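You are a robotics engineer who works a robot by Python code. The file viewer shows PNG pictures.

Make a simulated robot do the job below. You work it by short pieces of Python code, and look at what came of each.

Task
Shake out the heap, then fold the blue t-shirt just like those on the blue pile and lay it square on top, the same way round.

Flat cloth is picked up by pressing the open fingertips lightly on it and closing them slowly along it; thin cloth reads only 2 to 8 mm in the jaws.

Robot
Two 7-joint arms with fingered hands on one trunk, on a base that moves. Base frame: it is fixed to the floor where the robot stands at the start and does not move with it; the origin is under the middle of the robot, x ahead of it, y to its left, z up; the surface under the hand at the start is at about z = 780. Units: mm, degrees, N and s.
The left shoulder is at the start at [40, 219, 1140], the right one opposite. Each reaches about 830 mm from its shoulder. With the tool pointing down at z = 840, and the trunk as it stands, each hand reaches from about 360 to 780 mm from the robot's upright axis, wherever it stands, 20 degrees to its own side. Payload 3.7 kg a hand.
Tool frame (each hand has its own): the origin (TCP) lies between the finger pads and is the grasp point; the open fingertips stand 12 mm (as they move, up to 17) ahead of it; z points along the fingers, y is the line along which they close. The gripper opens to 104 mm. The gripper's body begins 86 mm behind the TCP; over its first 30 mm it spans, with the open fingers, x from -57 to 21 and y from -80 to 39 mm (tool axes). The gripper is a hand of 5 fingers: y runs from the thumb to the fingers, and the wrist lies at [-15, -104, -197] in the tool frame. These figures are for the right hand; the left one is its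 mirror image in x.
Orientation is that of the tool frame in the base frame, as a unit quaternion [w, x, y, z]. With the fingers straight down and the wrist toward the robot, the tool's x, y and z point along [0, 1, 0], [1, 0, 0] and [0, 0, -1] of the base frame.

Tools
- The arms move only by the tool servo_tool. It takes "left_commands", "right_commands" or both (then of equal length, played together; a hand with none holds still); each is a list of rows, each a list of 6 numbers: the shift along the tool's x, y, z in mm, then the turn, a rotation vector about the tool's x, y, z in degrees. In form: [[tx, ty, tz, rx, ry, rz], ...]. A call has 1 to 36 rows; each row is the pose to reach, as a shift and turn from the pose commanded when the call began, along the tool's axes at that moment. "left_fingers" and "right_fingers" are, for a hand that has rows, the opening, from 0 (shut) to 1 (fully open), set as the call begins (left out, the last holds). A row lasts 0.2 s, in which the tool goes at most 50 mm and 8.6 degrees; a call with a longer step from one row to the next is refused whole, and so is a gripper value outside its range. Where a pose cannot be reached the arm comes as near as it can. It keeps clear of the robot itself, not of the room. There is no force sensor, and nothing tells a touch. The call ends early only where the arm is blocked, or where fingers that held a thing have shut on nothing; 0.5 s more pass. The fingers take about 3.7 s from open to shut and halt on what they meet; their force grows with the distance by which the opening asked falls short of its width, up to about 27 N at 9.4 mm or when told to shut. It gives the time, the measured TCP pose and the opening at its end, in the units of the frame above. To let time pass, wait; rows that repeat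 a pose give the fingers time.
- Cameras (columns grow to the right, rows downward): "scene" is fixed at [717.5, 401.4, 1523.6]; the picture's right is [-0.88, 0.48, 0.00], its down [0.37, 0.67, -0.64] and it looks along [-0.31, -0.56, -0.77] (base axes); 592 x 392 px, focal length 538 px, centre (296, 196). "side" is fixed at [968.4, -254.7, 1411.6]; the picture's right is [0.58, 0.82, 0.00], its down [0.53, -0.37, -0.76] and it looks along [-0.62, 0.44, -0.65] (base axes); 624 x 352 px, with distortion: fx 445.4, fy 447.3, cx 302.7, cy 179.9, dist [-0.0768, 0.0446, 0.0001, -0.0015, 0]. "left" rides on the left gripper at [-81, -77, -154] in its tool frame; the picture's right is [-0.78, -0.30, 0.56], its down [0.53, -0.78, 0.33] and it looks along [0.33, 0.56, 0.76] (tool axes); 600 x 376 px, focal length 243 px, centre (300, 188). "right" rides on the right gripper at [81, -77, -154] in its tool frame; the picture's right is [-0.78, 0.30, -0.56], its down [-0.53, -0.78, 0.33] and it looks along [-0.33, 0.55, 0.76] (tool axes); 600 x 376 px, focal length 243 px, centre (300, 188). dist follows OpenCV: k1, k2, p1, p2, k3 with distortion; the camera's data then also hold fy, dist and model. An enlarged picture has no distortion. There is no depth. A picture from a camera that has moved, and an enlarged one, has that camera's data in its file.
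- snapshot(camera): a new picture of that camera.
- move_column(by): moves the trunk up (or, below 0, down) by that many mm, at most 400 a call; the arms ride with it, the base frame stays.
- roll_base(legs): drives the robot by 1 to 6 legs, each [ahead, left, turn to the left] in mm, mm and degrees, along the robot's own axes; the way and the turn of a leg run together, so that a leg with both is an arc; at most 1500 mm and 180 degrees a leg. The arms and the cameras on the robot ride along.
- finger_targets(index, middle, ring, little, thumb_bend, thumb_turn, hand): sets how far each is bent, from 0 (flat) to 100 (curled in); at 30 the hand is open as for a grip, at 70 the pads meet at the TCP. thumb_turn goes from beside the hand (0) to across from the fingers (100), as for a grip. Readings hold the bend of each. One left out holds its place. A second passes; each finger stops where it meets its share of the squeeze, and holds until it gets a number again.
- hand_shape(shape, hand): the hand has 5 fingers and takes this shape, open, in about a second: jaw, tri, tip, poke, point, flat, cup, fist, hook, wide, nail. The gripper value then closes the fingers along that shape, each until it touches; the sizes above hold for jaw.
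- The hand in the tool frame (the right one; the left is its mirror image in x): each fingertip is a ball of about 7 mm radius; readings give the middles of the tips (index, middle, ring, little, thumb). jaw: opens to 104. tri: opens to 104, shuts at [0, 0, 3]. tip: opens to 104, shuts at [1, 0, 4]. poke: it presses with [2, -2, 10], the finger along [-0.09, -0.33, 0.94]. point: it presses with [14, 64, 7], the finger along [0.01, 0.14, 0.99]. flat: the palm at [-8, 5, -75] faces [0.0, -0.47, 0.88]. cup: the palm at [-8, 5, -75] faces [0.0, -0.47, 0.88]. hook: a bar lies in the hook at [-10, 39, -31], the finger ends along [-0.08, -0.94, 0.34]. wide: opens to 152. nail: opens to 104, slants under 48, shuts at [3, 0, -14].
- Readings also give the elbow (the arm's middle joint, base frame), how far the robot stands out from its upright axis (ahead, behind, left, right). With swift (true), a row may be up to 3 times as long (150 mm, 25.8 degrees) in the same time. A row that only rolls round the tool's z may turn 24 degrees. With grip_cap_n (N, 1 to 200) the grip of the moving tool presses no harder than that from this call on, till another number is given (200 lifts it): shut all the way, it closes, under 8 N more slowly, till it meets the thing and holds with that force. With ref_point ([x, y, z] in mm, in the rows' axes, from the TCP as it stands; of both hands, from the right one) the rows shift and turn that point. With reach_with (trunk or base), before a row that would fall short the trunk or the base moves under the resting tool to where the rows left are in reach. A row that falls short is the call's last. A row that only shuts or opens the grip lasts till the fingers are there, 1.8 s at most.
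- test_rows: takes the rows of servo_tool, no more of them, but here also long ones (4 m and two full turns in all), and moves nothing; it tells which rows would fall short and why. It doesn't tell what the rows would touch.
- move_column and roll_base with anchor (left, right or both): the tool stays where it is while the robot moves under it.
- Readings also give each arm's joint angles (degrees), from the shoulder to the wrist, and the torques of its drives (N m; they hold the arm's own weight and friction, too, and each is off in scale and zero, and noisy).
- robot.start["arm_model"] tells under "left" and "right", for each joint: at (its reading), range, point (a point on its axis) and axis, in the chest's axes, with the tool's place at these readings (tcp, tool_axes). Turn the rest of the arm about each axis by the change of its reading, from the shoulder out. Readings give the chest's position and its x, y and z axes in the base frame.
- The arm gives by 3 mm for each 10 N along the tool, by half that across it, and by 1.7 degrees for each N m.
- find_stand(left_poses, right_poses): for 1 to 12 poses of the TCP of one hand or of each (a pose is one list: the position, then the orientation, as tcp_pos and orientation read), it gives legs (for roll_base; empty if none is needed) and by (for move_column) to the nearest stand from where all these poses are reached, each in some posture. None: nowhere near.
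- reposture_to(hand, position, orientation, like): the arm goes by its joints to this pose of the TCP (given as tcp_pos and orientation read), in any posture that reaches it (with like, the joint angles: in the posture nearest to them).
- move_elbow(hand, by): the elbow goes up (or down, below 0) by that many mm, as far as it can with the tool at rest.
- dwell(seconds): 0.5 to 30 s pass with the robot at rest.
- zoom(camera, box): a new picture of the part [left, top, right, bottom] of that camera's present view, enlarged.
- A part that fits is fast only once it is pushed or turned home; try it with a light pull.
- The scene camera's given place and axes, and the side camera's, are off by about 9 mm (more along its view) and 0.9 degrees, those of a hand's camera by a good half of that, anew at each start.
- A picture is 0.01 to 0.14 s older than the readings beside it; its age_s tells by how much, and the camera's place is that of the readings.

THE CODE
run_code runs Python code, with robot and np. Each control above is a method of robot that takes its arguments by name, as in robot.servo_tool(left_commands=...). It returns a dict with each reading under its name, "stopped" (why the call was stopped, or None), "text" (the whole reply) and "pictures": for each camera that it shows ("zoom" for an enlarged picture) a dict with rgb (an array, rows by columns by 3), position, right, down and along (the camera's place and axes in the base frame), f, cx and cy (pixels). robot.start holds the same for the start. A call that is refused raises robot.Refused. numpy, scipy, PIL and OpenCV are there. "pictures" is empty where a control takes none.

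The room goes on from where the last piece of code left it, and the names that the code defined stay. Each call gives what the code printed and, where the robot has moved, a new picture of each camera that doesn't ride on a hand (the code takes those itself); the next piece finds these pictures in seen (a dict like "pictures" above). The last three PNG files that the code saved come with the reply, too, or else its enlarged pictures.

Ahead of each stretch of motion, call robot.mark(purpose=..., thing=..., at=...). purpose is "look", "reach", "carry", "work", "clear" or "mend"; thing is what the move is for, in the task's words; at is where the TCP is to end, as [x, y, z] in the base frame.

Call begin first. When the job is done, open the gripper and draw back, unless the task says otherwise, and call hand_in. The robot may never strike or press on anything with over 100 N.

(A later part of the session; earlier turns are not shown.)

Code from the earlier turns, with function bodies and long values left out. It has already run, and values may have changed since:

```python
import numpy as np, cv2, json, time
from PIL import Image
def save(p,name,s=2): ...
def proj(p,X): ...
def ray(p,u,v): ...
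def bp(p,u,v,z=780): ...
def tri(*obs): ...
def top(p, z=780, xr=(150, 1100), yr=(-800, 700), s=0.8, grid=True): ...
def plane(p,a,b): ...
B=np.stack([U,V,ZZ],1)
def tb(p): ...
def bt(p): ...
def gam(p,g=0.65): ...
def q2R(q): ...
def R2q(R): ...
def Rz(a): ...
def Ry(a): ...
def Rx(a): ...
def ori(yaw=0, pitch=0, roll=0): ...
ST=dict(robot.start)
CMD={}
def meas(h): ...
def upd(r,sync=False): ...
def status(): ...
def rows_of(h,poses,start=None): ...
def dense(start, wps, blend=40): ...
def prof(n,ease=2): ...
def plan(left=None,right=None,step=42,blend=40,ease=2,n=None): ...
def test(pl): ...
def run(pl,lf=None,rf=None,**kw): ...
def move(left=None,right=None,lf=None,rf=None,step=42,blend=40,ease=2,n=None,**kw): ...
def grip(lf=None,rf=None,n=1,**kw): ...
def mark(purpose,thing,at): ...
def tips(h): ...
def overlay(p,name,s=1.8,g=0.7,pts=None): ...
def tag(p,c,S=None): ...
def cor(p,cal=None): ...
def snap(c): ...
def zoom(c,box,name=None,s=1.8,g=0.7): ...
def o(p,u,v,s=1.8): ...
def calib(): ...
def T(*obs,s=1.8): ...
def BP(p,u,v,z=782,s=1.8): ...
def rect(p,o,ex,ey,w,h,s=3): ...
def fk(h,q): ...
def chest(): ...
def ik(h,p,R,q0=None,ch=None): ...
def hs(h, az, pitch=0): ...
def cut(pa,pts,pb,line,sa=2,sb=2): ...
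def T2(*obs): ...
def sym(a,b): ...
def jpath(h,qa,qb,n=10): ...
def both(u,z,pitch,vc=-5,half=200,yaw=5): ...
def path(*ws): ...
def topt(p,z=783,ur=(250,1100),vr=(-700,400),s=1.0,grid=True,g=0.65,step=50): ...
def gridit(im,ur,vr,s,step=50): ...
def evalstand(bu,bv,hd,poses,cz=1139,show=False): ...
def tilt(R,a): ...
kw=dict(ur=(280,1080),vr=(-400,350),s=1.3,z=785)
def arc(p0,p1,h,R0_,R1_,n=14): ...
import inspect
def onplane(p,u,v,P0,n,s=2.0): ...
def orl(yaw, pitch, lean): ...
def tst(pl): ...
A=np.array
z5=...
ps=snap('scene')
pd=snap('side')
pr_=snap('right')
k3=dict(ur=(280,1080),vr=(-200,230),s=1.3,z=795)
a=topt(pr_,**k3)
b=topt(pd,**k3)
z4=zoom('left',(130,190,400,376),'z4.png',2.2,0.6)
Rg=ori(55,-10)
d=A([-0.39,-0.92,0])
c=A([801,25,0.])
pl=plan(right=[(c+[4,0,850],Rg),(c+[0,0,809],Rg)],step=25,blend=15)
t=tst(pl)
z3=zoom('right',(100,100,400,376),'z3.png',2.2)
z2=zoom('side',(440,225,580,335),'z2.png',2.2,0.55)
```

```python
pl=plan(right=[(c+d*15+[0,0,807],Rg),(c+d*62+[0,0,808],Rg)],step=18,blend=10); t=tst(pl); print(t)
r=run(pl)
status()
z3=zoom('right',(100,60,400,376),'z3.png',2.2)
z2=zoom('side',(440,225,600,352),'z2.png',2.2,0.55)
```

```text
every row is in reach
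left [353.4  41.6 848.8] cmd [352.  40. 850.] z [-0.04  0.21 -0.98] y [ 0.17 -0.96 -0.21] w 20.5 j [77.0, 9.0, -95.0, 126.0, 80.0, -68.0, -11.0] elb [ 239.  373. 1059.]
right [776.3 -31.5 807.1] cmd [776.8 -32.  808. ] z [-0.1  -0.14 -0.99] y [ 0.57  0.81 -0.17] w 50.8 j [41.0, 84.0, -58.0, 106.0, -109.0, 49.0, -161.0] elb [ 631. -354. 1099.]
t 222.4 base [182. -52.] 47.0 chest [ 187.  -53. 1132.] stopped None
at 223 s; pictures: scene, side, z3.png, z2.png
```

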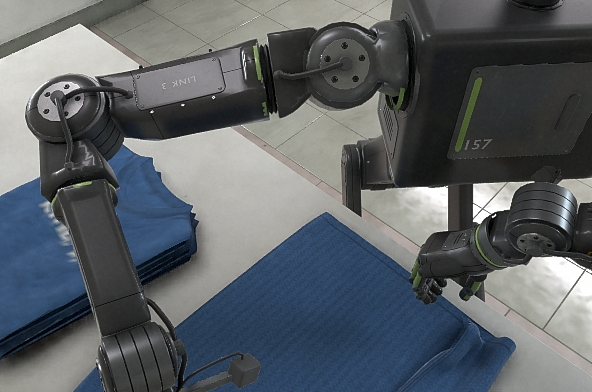

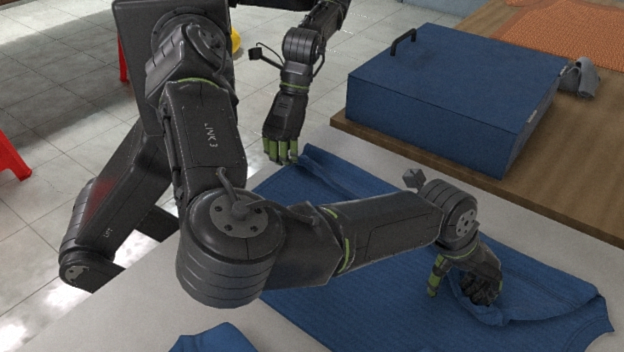

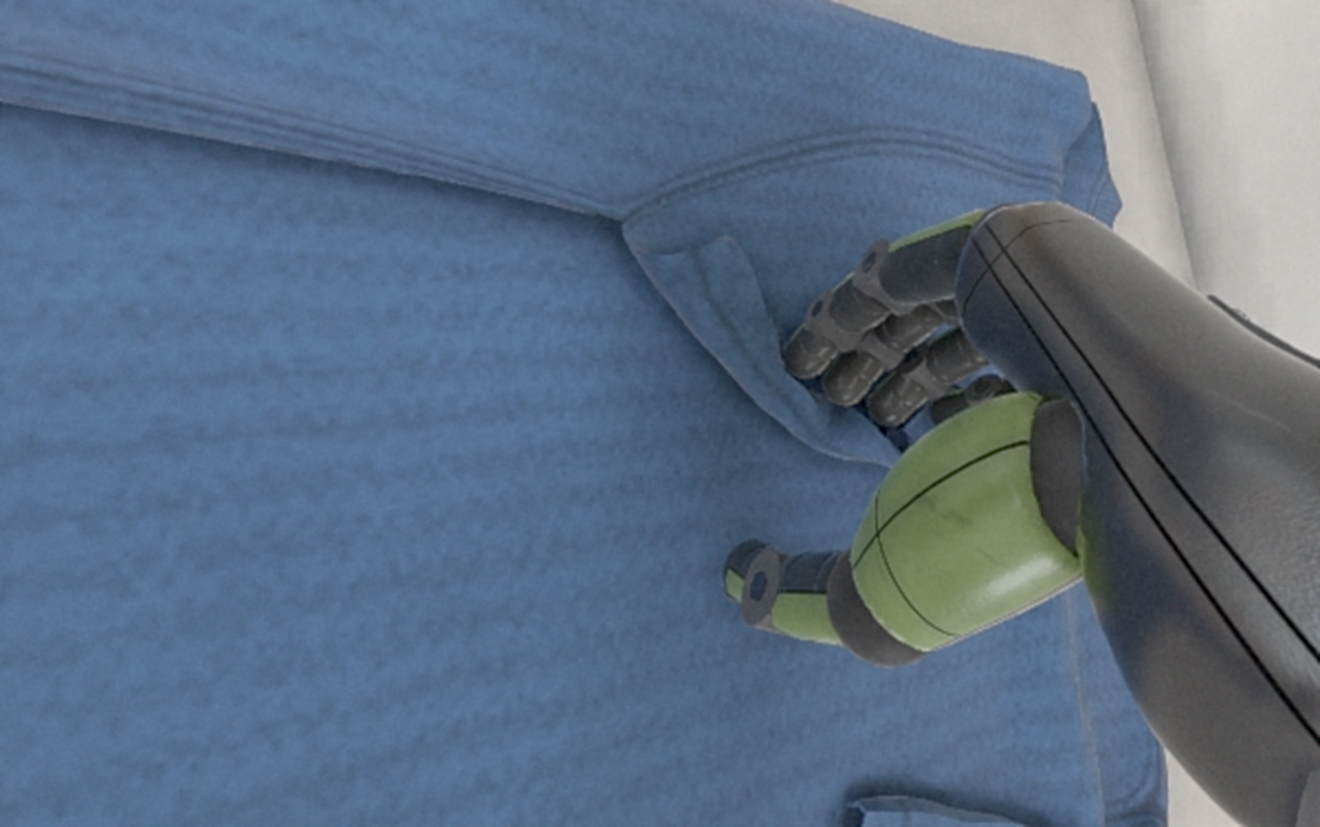

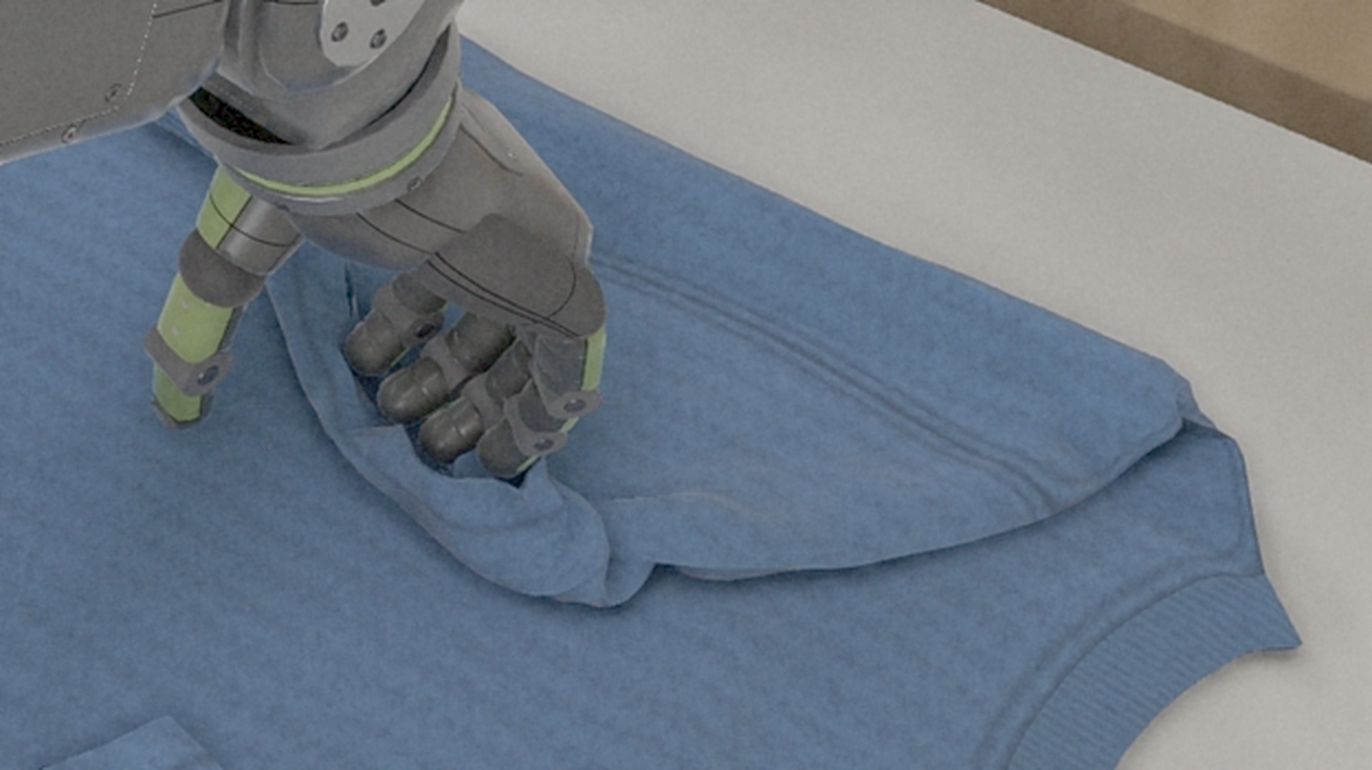

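```python
d2=A([-0.25,-0.97,0]); p0=CMD['right'][0].copy()
pl=plan(right=[(p0+d2*38+[0,0,2],Rg),(p0+d2*58+[0,0,16],Rg),(p0+d2*66+[0,0,55],Rg)],step=20,blend=10); t=tst(pl); print(t)
if 'every row' in t:
    r=run(pl)
    status()
    z3=zoom('right',(40,40,400,376),'z3.png',2.2)
    z2=zoom('side',(440,225,624,352),'z2.png',2.2,0.55)
```

```text
every row is in reach
left [353.2  41.4 848.9] cmd [352.  40. 850.] z [-0.04  0.21 -0.98] y [ 0.17 -0.96 -0.21] w 20.5 j [77.0, 9.0, -95.0, 126.0, 80.0, -68.0, -11.0] elb [ 239.  373. 1059.]
right [760.1 -95.9 861.7] cmd [760.3 -96.1 863. ] z [-0.1  -0.14 -0.99] y [ 0.57  0.81 -0.17] w 50.8 j [40.0, 101.0, -58.0, 115.0, -96.0, 44.0, -168.0] elb [ 591. -400. 1171.]
t 225.2 base [182. -52.] 47.0 chest [ 187.  -53. 1132.] stopped None
at 225 s; pictures: scene, side, z3.png, z2.png
```

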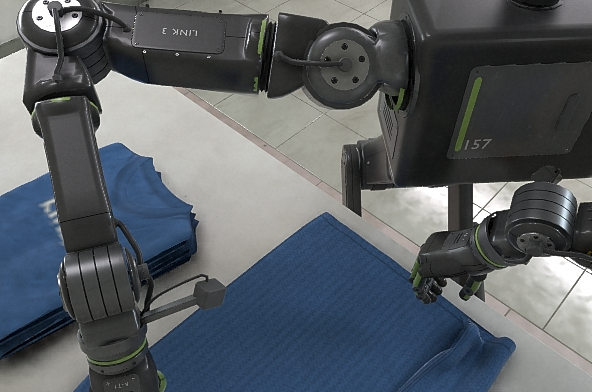

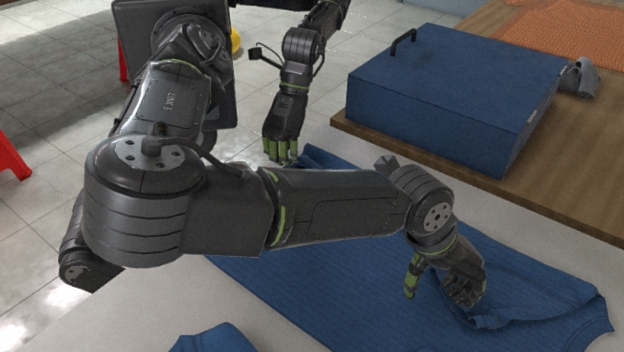

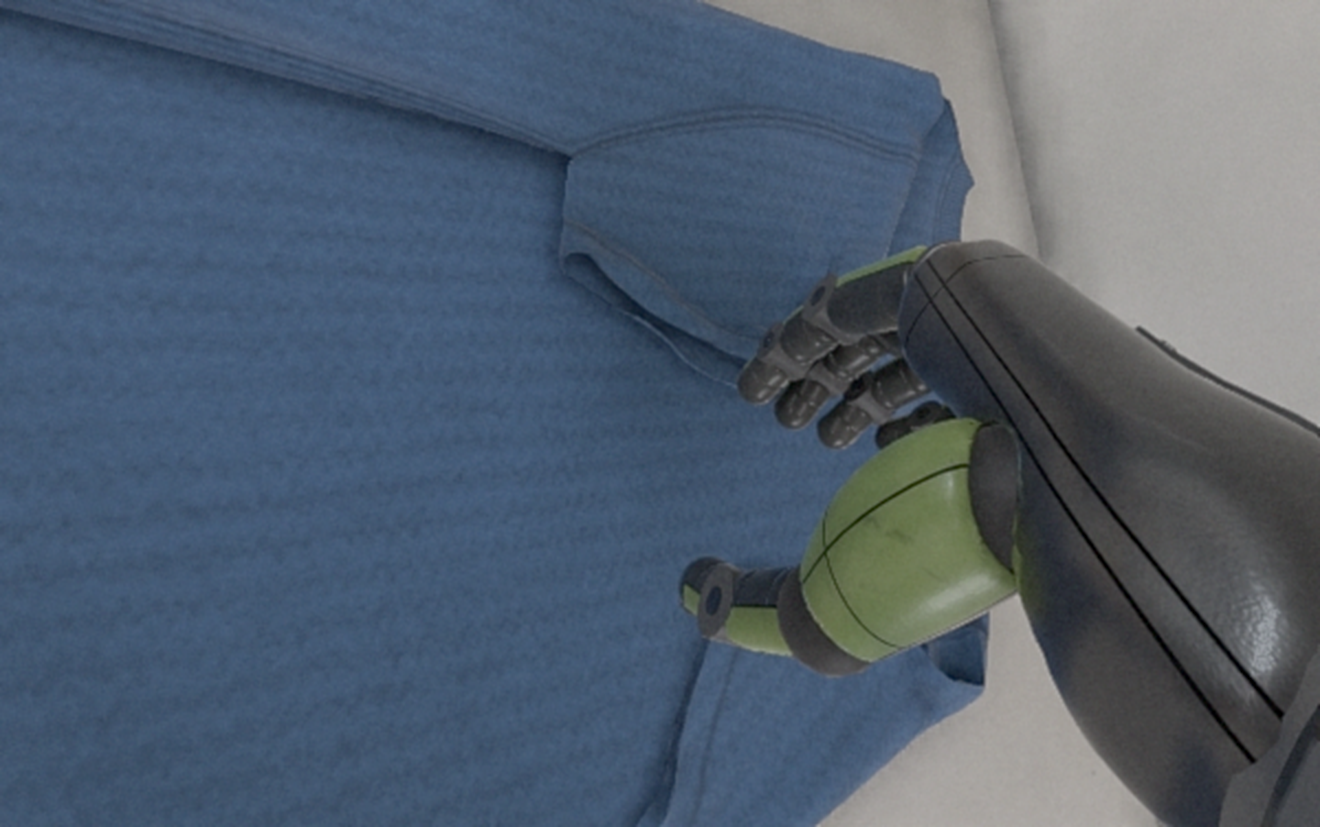

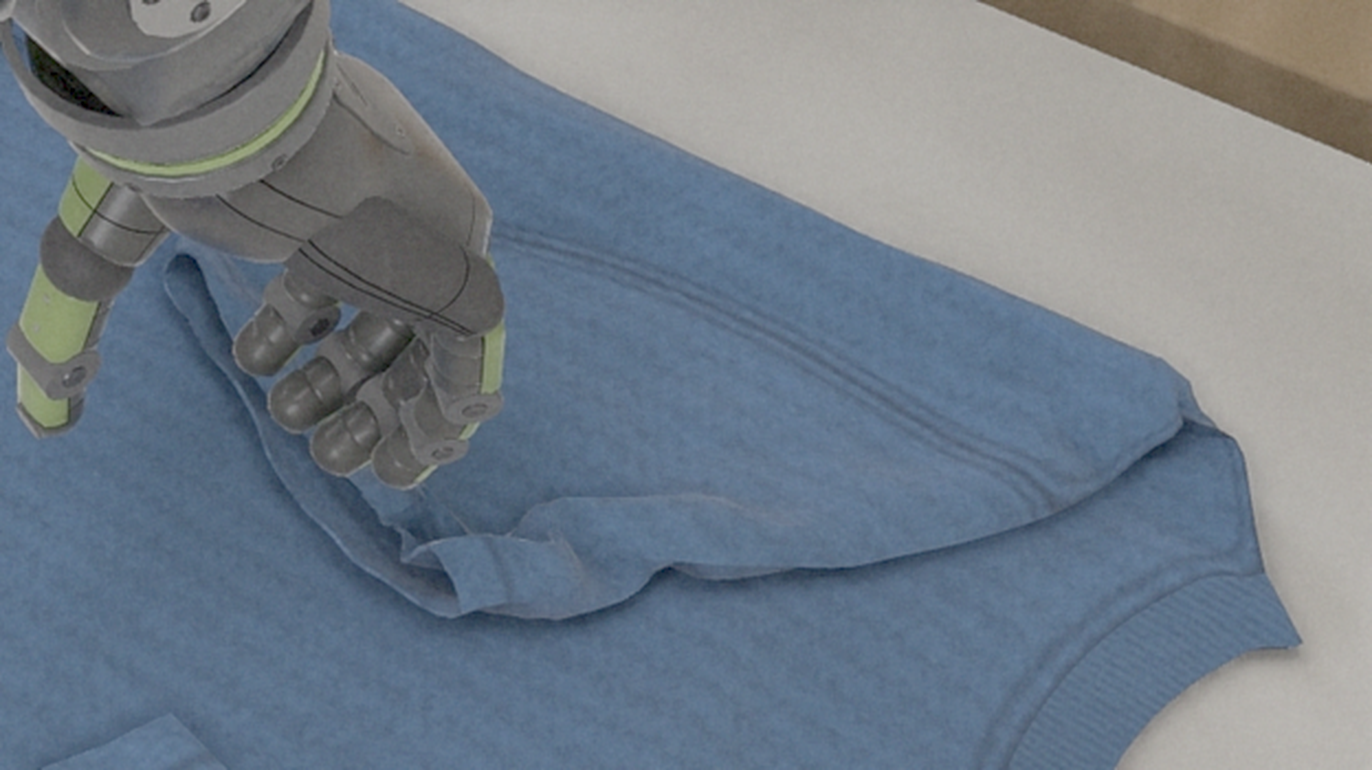

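```python
ps=snap('scene'); pd=snap('side'); pl_=snap('left'); pr_=snap('right')
k3=dict(ur=(680,1060),vr=(-330,180),s=1.9,z=790,step=25)
a=topt(pr_,**k3); b=topt(pd,**k3)
Image.fromarray(np.hstack([np.array(x) for x in (a,b)])).save('t.png')
z3=zoom('right',(200,250,420,376),'z3.png',2.2,0.55)
z4=zoom('left',(0,60,200,260),'z4.png',2.2,0.55)
```

```text
at 225 s; pictures: t.png, z3.png, z4.png
```

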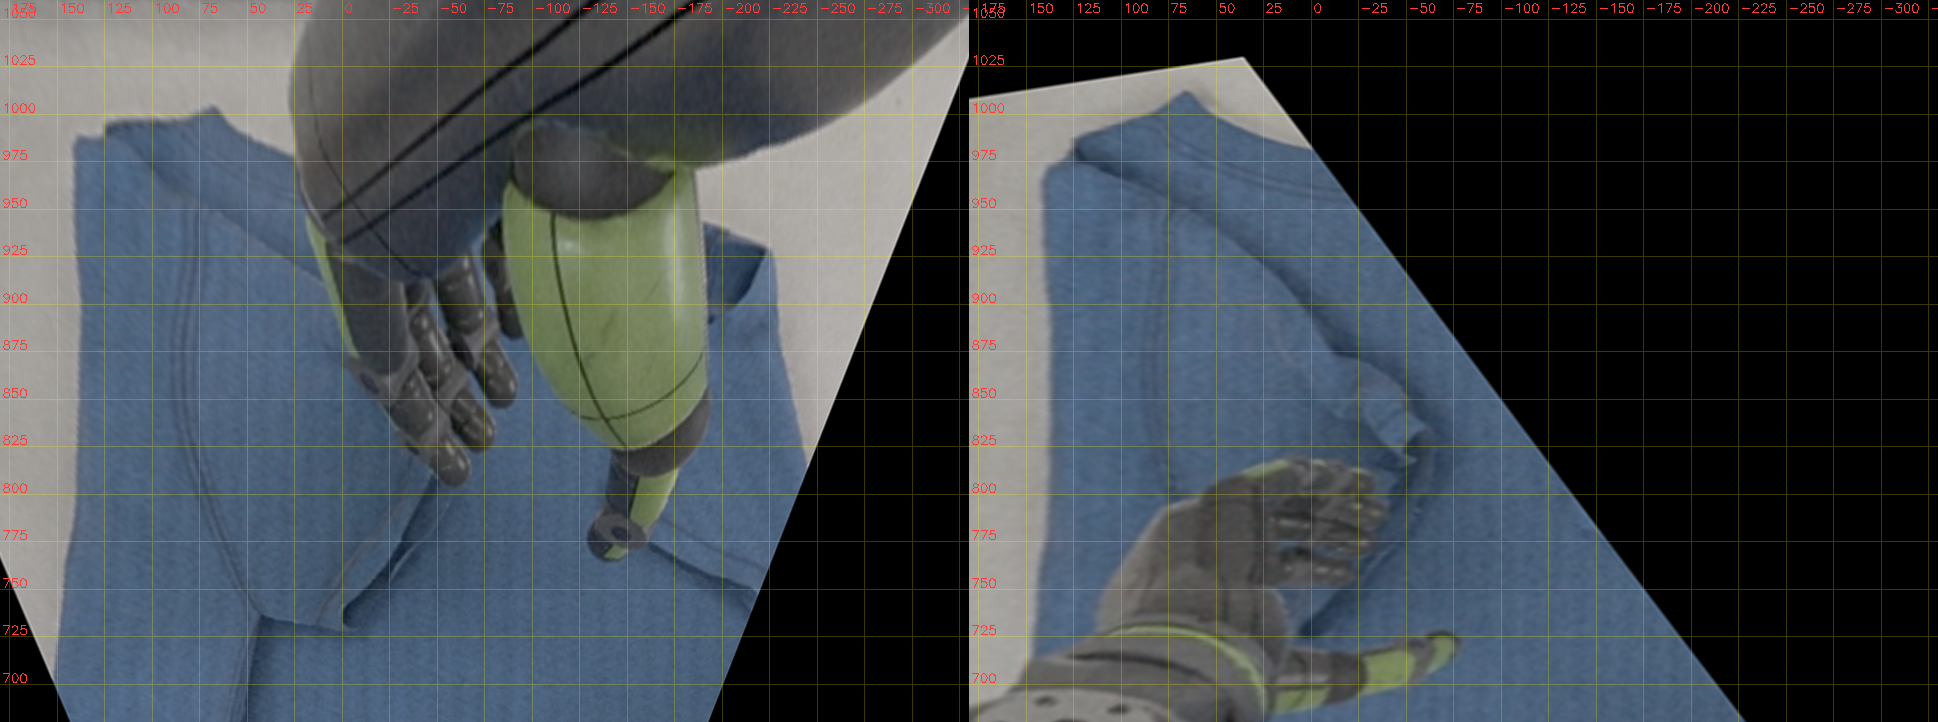

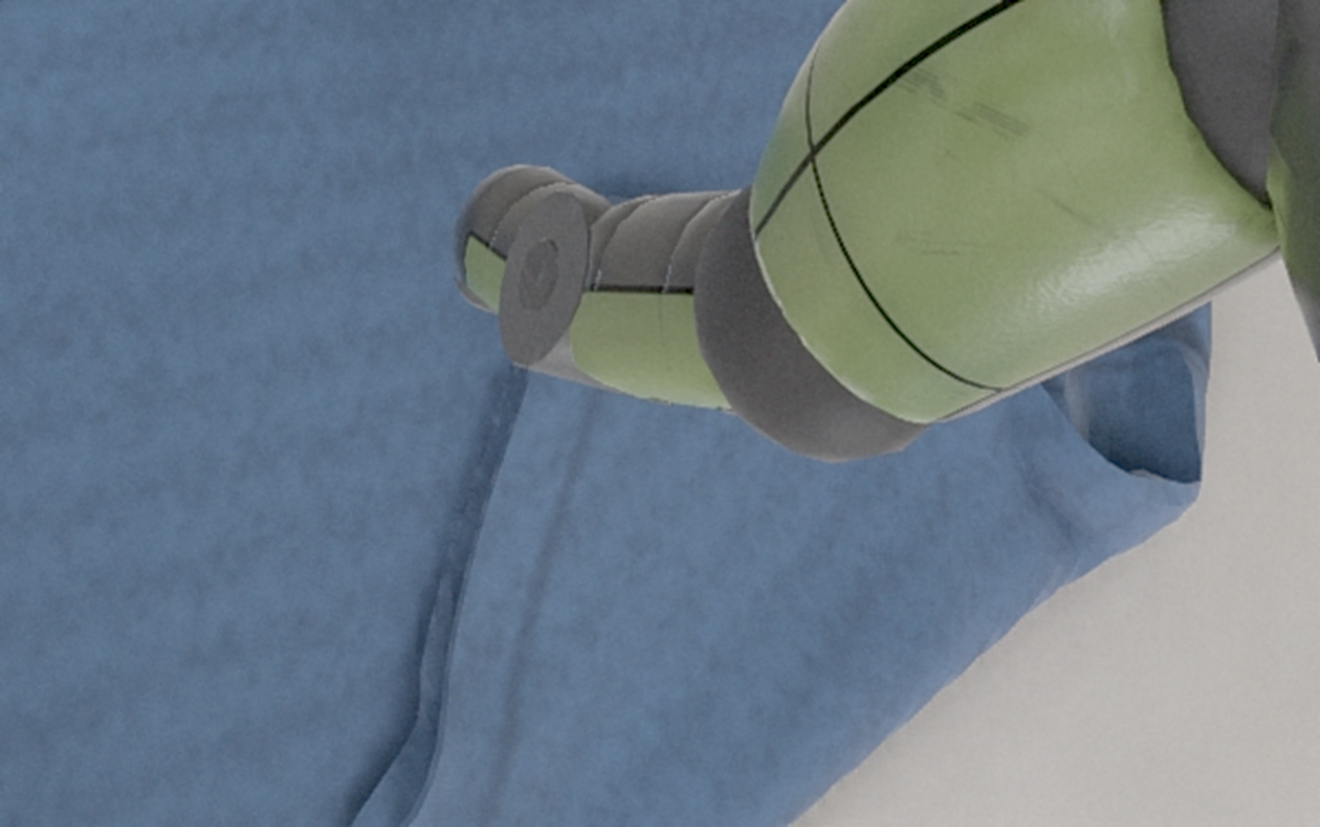

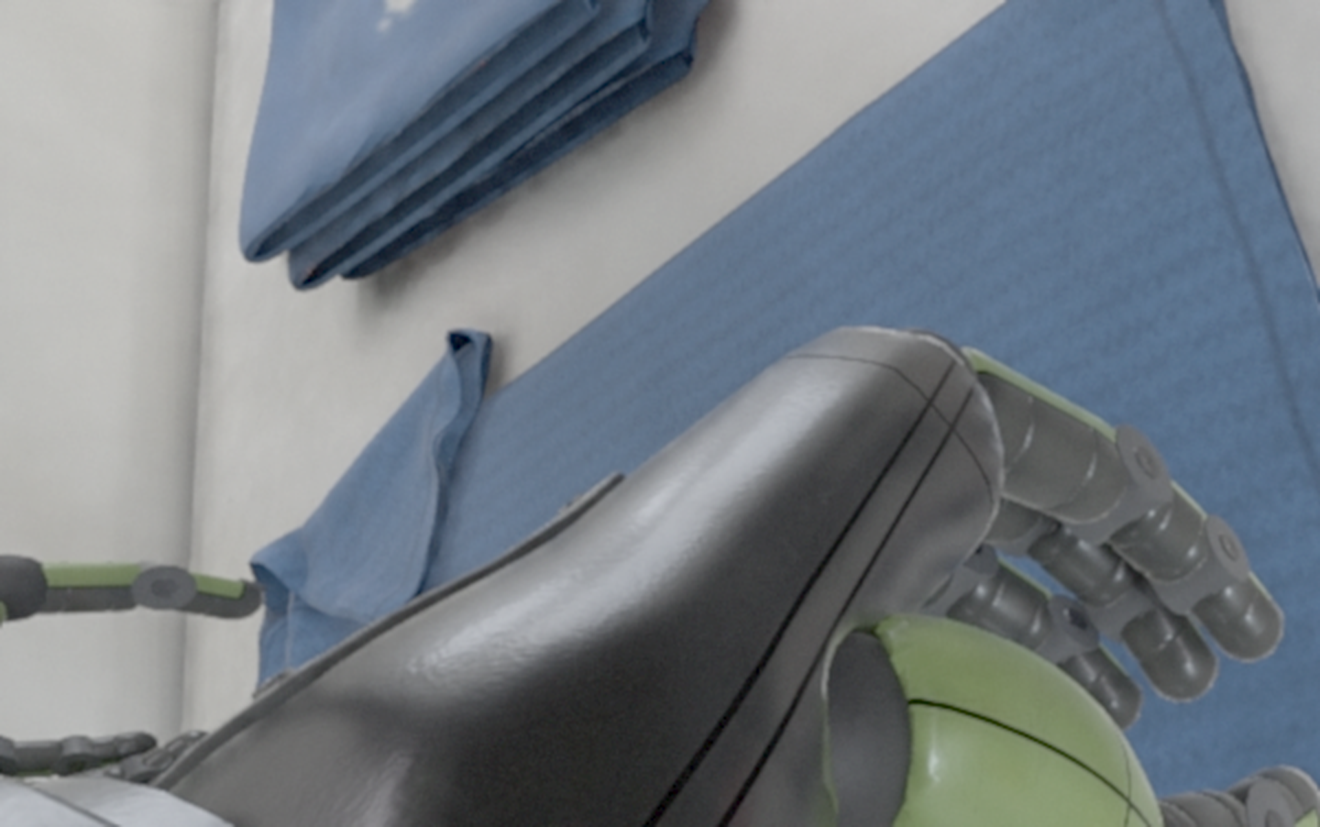

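```python
for yw in (-85,-70,-55):
    for pt in (3,):
        L=[(A([350,-100,860.]),ori(yw,pt)),(A([348,-185,830.]),ori(yw,pt)),(A([348,-185,789.]),ori(yw,pt)),(A([348,-160,840.]),ori(yw,pt+10)),(A([348,-60,820.]),ori(yw,35))]
        Rr=[(A([790,-140,860.]),ori(30,0)),(A([805,-150,830.]),ori(30,0)),(A([805,-150,800.]),ori(30,0)),(A([830,-60,850.]),ori(20,5)),(A([845,50,815.]),ori(20,5))]
        pl=plan(left=L,right=Rr,step=45,blend=5,n=30)
        print(yw,pt,tst(pl))
```

```text
-85 3 left hand would fall short: row 8, 9, 10, 11, 12, 13, 14, 15, 16, 17, 18, 19, 20, 21, 22, 23 (row 8: the arm would meet the robot's body; short by 6.0 mm and 1.0 degrees; another posture of the arm reaches the last pose; with reac
-70 3 left hand would fall short: row 8, 9, 10, 11, 12, 13, 14, 15, 16, 17, 18, 19, 20, 21, 22, 23 (row 8: the arm would meet the robot's body; short by 10.0 mm and 1.0 degrees; another posture of the arm reaches the last pose; with rea
-55 3 left hand would fall short: row 9, 10, 11, 12, 13, 14, 15, 16, 17, 18, 19, 20, 21, 22, 23, 24, 25, 26 (row 9: the arm would meet the robot's body; short by 16.0 mm and 3.0 degrees; another posture of the arm reaches the last pose;
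at 225 s; pictures: scene, side
```

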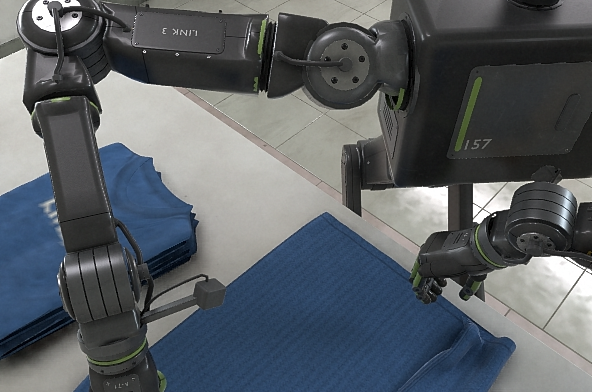

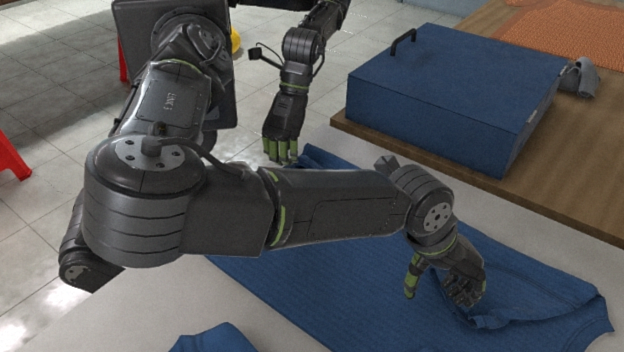

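```python
def legto(u,v,hd=None):
    b=bt(np.r_[ST['base_pos'][:2],0]) if 'base_pos' in ST else None
    return b
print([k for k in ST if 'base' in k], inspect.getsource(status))
```

```text
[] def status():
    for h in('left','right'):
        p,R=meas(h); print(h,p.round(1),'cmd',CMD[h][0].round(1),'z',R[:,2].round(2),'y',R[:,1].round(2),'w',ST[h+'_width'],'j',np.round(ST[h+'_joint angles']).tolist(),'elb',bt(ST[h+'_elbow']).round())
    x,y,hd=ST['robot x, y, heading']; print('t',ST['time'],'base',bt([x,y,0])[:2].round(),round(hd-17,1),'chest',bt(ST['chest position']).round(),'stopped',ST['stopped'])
at 225 s; pictures: none, as the robot has not moved
```

```python
def legto(u,v,hd=None):
    x,y,h=ST['robot x, y, heading']; b=bt([x,y,0]); h-=17
    d=Rz(-h)@A([u-b[0],v-b[1],0]); return [float(d[0]),float(d[1]),0.0 if hd is None else float(hd-h)]
leg=legto(178,-250); print(leg)
mark('reach','blue t-shirt right hem corner and sleeve',(348,-158,850))
r=robot.roll_base(legs=[leg]); upd(r,True); status()
ps=snap('scene'); pd=snap('side'); pl_=snap('left'); pr_=snap('right')
a=np.hstack([cv2.resize(gam(pl_,0.7),None,fx=1.5,fy=1.5),cv2.resize(gam(pr_,0.7),None,fx=1.5,fy=1.5)])
Image.fromarray(a).save('h.png')
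a=topt(ps,**kw); b=topt(pd,**kw)
Image.fromarray(np.hstack([np.array(a),np.array(b)])).save('t.png')
```

```text
[-147.25867923431866, -132.03150301375968, 0.0]
left [ 348.7 -156.6  848.8] cmd [ 348.7 -156.6  848.8] z [-0.04  0.21 -0.98] y [ 0.17 -0.96 -0.21] w 20.5 j [77.0, 9.0, -95.0, 126.0, 80.0, -68.0, -11.0] elb [ 233.  175. 1059.]
right [ 755.8 -293.6  861.7] cmd [ 755.8 -293.6  861.7] z [-0.1  -0.14 -0.99] y [ 0.57  0.81 -0.17] w 50.8 j [40.0, 101.0, -58.0, 115.0, -96.0, 44.0, -168.0] elb [ 586. -597. 1171.]
t 227.4 base [ 181. -248.] 47.3 chest [ 183. -251. 1132.] stopped None
at 227 s; pictures: scene, side, h.png, t.png
```

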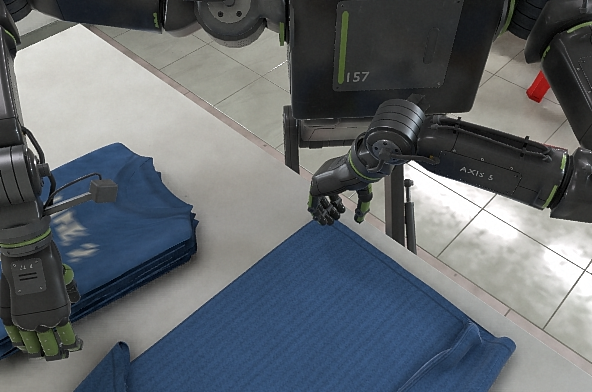

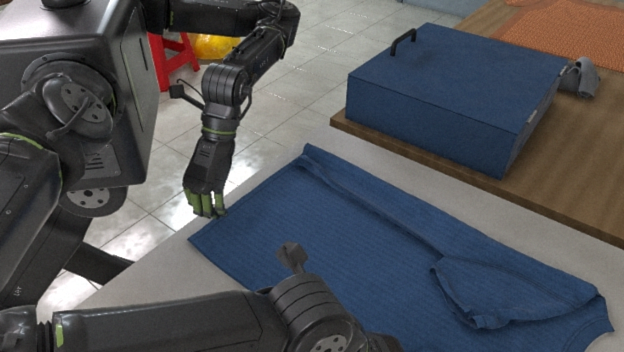

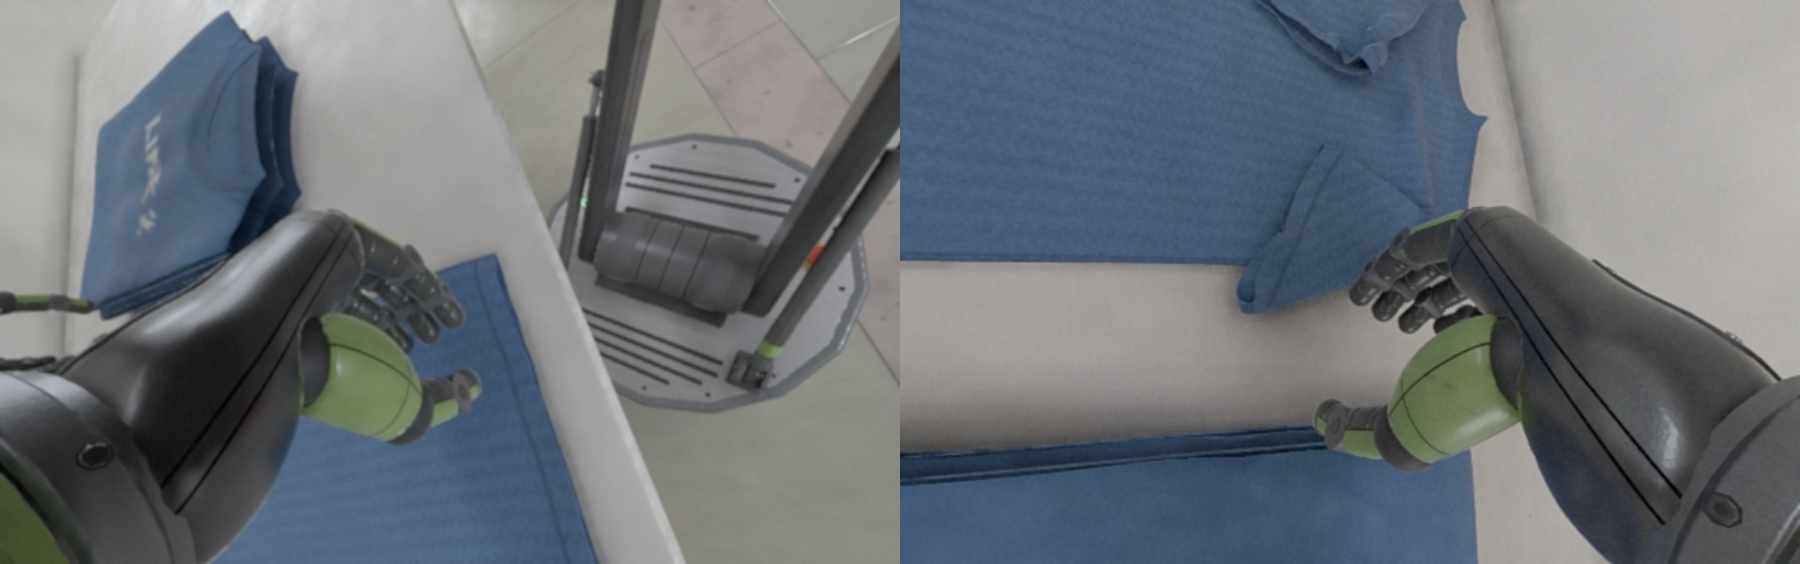

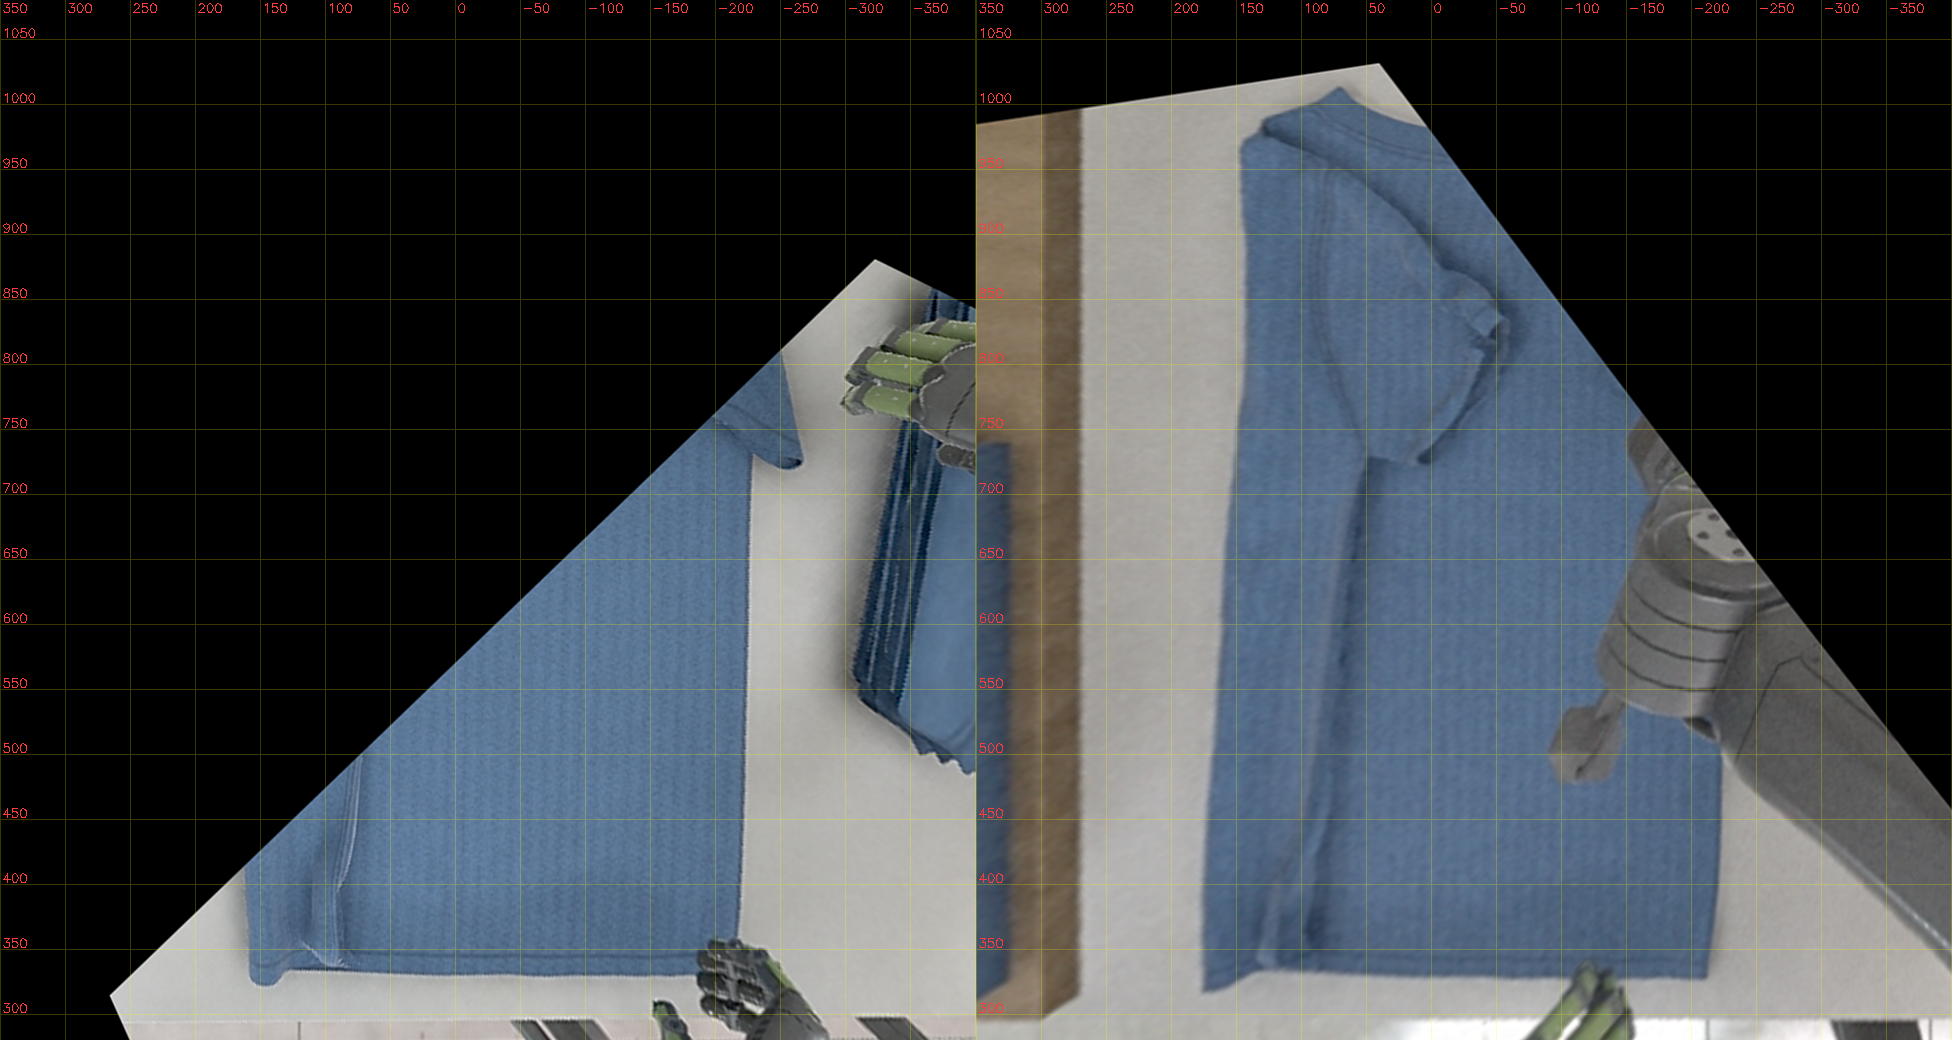

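```python
zA=zoom('right',(215,75,375,215),'zA.png',2.2,0.55)
zB=zoom('left',(270,140,370,220),'zB.png',2.0,0.55)
k3=dict(ur=(680,1060),vr=(-330,30),s=2.4,z=790,step=25)
a=topt(pr_,**k3)
Image.fromarray(np.array(a)).save('t.png')
```

```text
at 227 s; pictures: zA.png, zB.png, t.png
```

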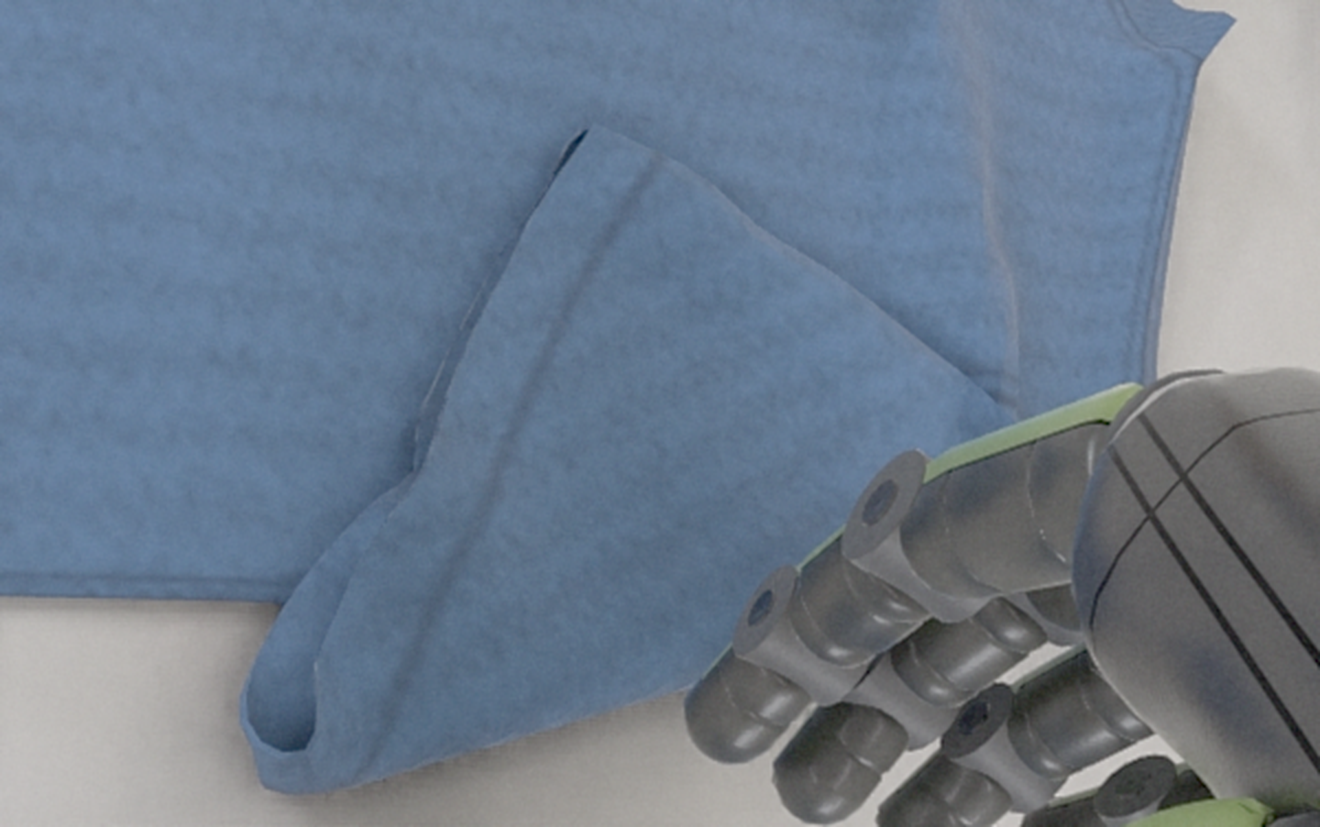

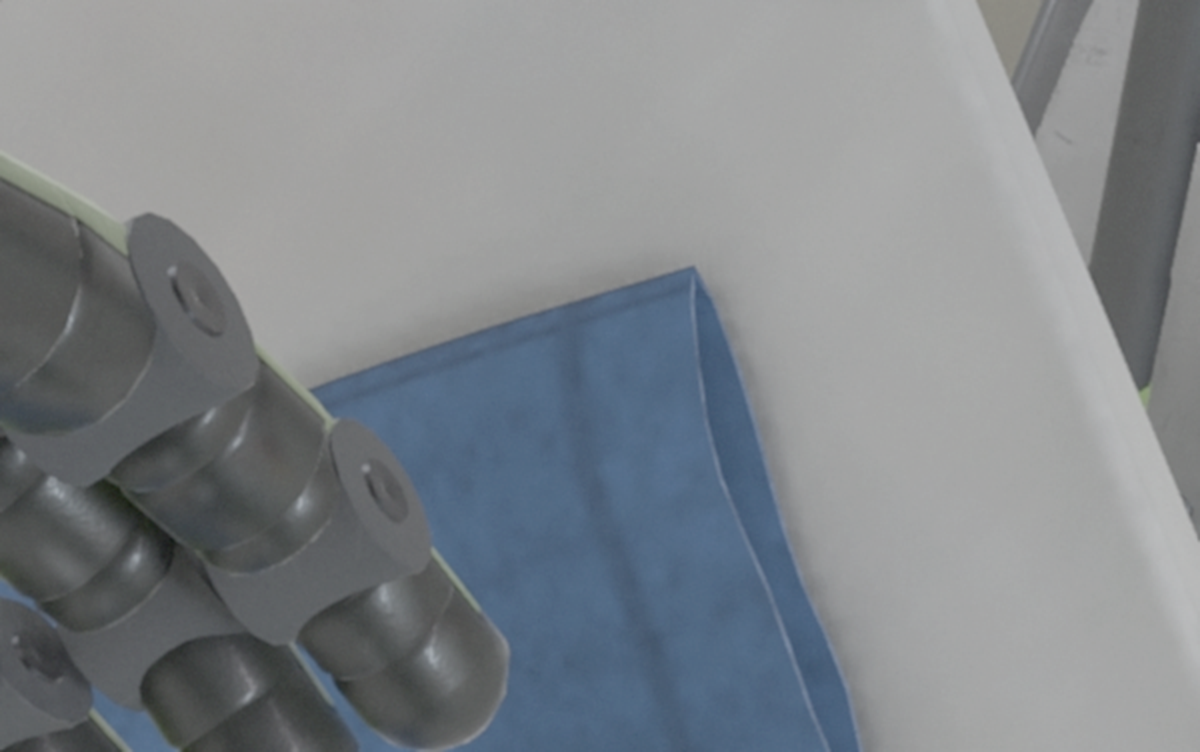

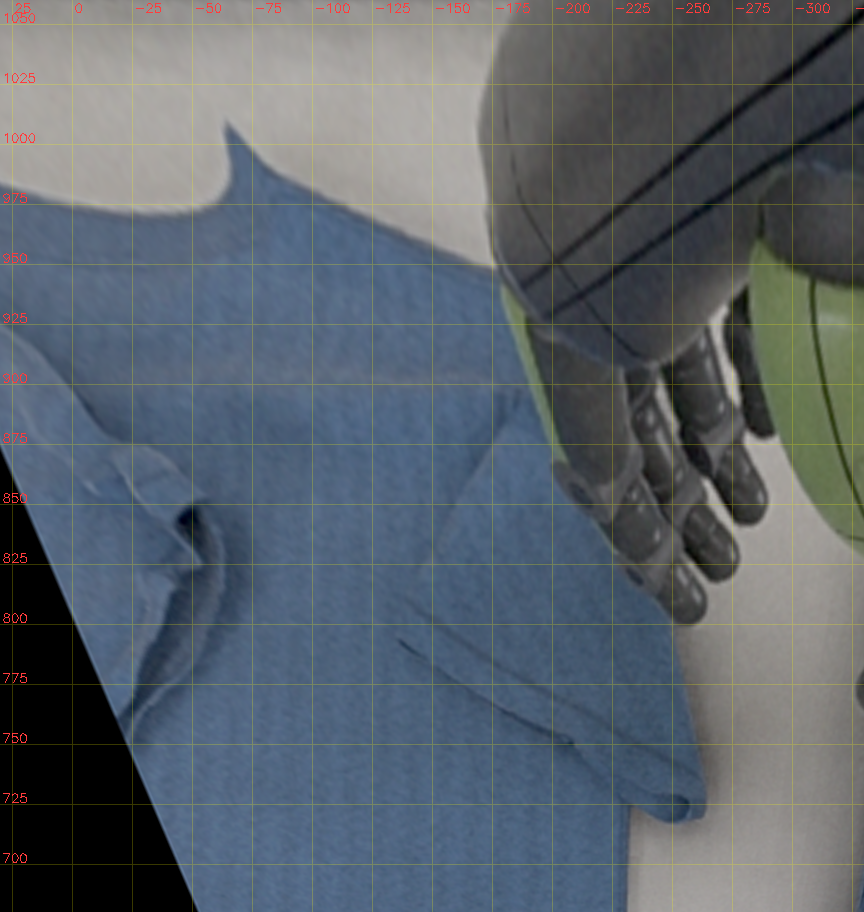

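```python
T2((zA,590,127,2.2),(z2,170,716,2.2))
def curve3d(pa,ptsa,sa,pb,ptsb,sb):
    pa=cor(pa); pb=cor(pb); P=np.array(ptsb,float)/sb
    t=np.linspace(0,1,30); Q=np.vstack([P[i]+(P[i+1]-P[i])*t[:,None] for i in range(len(P)-1)])
    for u,v in ptsa:
        best=None
        for z in np.arange(778,850,0.5):
            X=bp(pa,u/sa,v/sa,z); q=proj(pb,X); e=np.min(np.linalg.norm(Q-q,axis=1))
            if best is None or e<best[0]: best=(e,bt(X))
        print((u,v),best[1].round(1),round(best[0],1))
curve3d(zA,[(655,152),(720,195),(760,230),(850,283),(940,350),(1000,405)],2.2,z4,[(253,560),(275,578),(300,600),(335,615),(365,622)],2.2)
curve3d(zA,[(655,152),(720,195)],2.2,z2,[(170,716),(195,743),(220,770)],2.2)
curve3d(zA,[(940,350),(1000,405)],2.2,z3,[(1045,382),(1090,440),(1135,472),(1197,485)],2.2)
curve3d(zA,[(540,205),(490,300),(450,380),(420,470),(370,550)],2.2,z3,[(528,368),(490,500),(455,620),(440,740),(412,825)],2.2)
print(BP(zB,694,268,783,2.0),BP(zB,315,388,783,2.0),BP(zB,858,750,782,2.0))
```

```text
[ 790.2 -140.7  798.5] [[0.2, -1.6], [-0.5, 1.1]]
(655, 152) [ 798.6 -149.7  807. ] 0.1
(720, 195) [ 812.2 -156.5  807. ] 0.3
(760, 230) [ 822.4 -161.2  804.5] 0.1
(850, 283) [ 837.7 -173.5  811. ] 0.2
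(940, 350) [ 842.7 -194.   828. ] 0.8
(1000, 405) [ 861.3 -201.6  822.5] 1.7
(655, 152) [ 803.1 -145.3  800. ] 0.1
(720, 195) [ 807.2 -160.8  814. ] 9.2
(940, 350) [ 862.5 -183.9  807. ] 21.0
(1000, 405) [ 882.6 -192.6  801.5] 0.3
(540, 205) [ 777.3 -159.4  798.5] 14.2
(490, 300) [ 769.6 -174.6  788.5] 0.2
(450, 380) [ 758.8 -192.2  791. ] 0.3
(420, 470) [ 749.7 -210.8  795. ] 0.2
(370, 550) [ 744.  -221.6  782. ] 19.9
[ 329.61546362 -218.02486256  783.        ] [ 378.60621565 -225.23427546  783.        ] [ 330.83190521 -162.54358063  782.        ]
at 227 s; pictures: none, as the robot has not moved
```

```python
Rs=ori(52,-18); n_=A([0.53,0.85,0]); E=A([806,-150,0.])
def tipsat(p,R,op,hand='right'):
    h=7+52*op; sx=1 if hand=='right' else -1
    T_=A([[6*sx,h,4],[-11*sx,h,4],[-28*sx,h,0],[-43*sx,h+2,-13],[0,-h-1,3]]); return p+T_@R.T
pR=E-n_*8+[0,0,807]
print(tipsat(pR,Rs,0.4).round())
RL=ori(-90,3); pL=A([347,-194,789.])
print(tipsat(pL,RL,0.3,'left').round())
mark('reach','blue t-shirt right hem corner and sleeve',tuple(pR))
pl=plan(left=[(pL+[0,0,35],RL),(pL+[0,0,10],RL)],right=[(pR+[-5,-25,58],Rs),(pR+[0,0,32],Rs),(pR+[0,0,3],Rs)],step=30,blend=20); t=tst(pl); print(t)
if 'every row' in t:
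    r=run(pl,lf=0.3,rf=0.4); status(); print((tips('right')@B).round()); print((tips('left')@B).round())
    zA=zoom('right',(200,150,380,330),'zA.png',2.2,0.55)
    zB=zoom('left',(250,170,370,280),'zB.png',2.0,0.55)
    z4=zoom('left',(0,130,150,300),'z4.png',2.2,0.55)
```

```text
[[ 813. -133.  795.]
 [ 826. -144.  795.]
 [ 840. -153.  798.]
 [ 856. -158.  810.]
 [ 784. -179.  813.]]
[[ 341. -217.  786.]
 [ 358. -217.  786.]
 [ 375. -217.  790.]
 [ 390. -218.  803.]
 [ 347. -171.  785.]]
every row is in reach
left [ 347.4 -193.   799.5] cmd [ 347. -194.  799.] z [ 0.   -0.06 -1.  ] y [ 0.   -1.    0.06] w 29.0 j [65.0, 13.0, -98.0, 120.0, 84.0, -56.0, -35.0] elb [203. 170. 996.]
right [ 801.4 -157.1  810.2] cmd [ 801.8 -156.8  810. ] z [-0.19 -0.24 -0.95] y [ 0.58  0.75 -0.31] w 41.5 j [49.0, 62.0, -52.0, 89.0, -113.0, 72.0, -164.0] elb [ 657. -460. 1036.]
t 230.1 base [ 181. -248.] 47.3 chest [ 183. -250. 1132.] stopped None
[[ 812. -133.  797.]
 [ 826. -143.  798.]
 [ 840. -153.  802.]
 [ 855. -158.  812.]
 [ 784. -180.  816.]]
[[ 340. -216.  796.]
 [ 358. -215.  796.]
 [ 375. -216.  800.]
 [ 390. -218.  813.]
 [ 348. -170.  795.]]
at 230 s; pictures: scene, side, zA.png, zB.png, z4.png
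```

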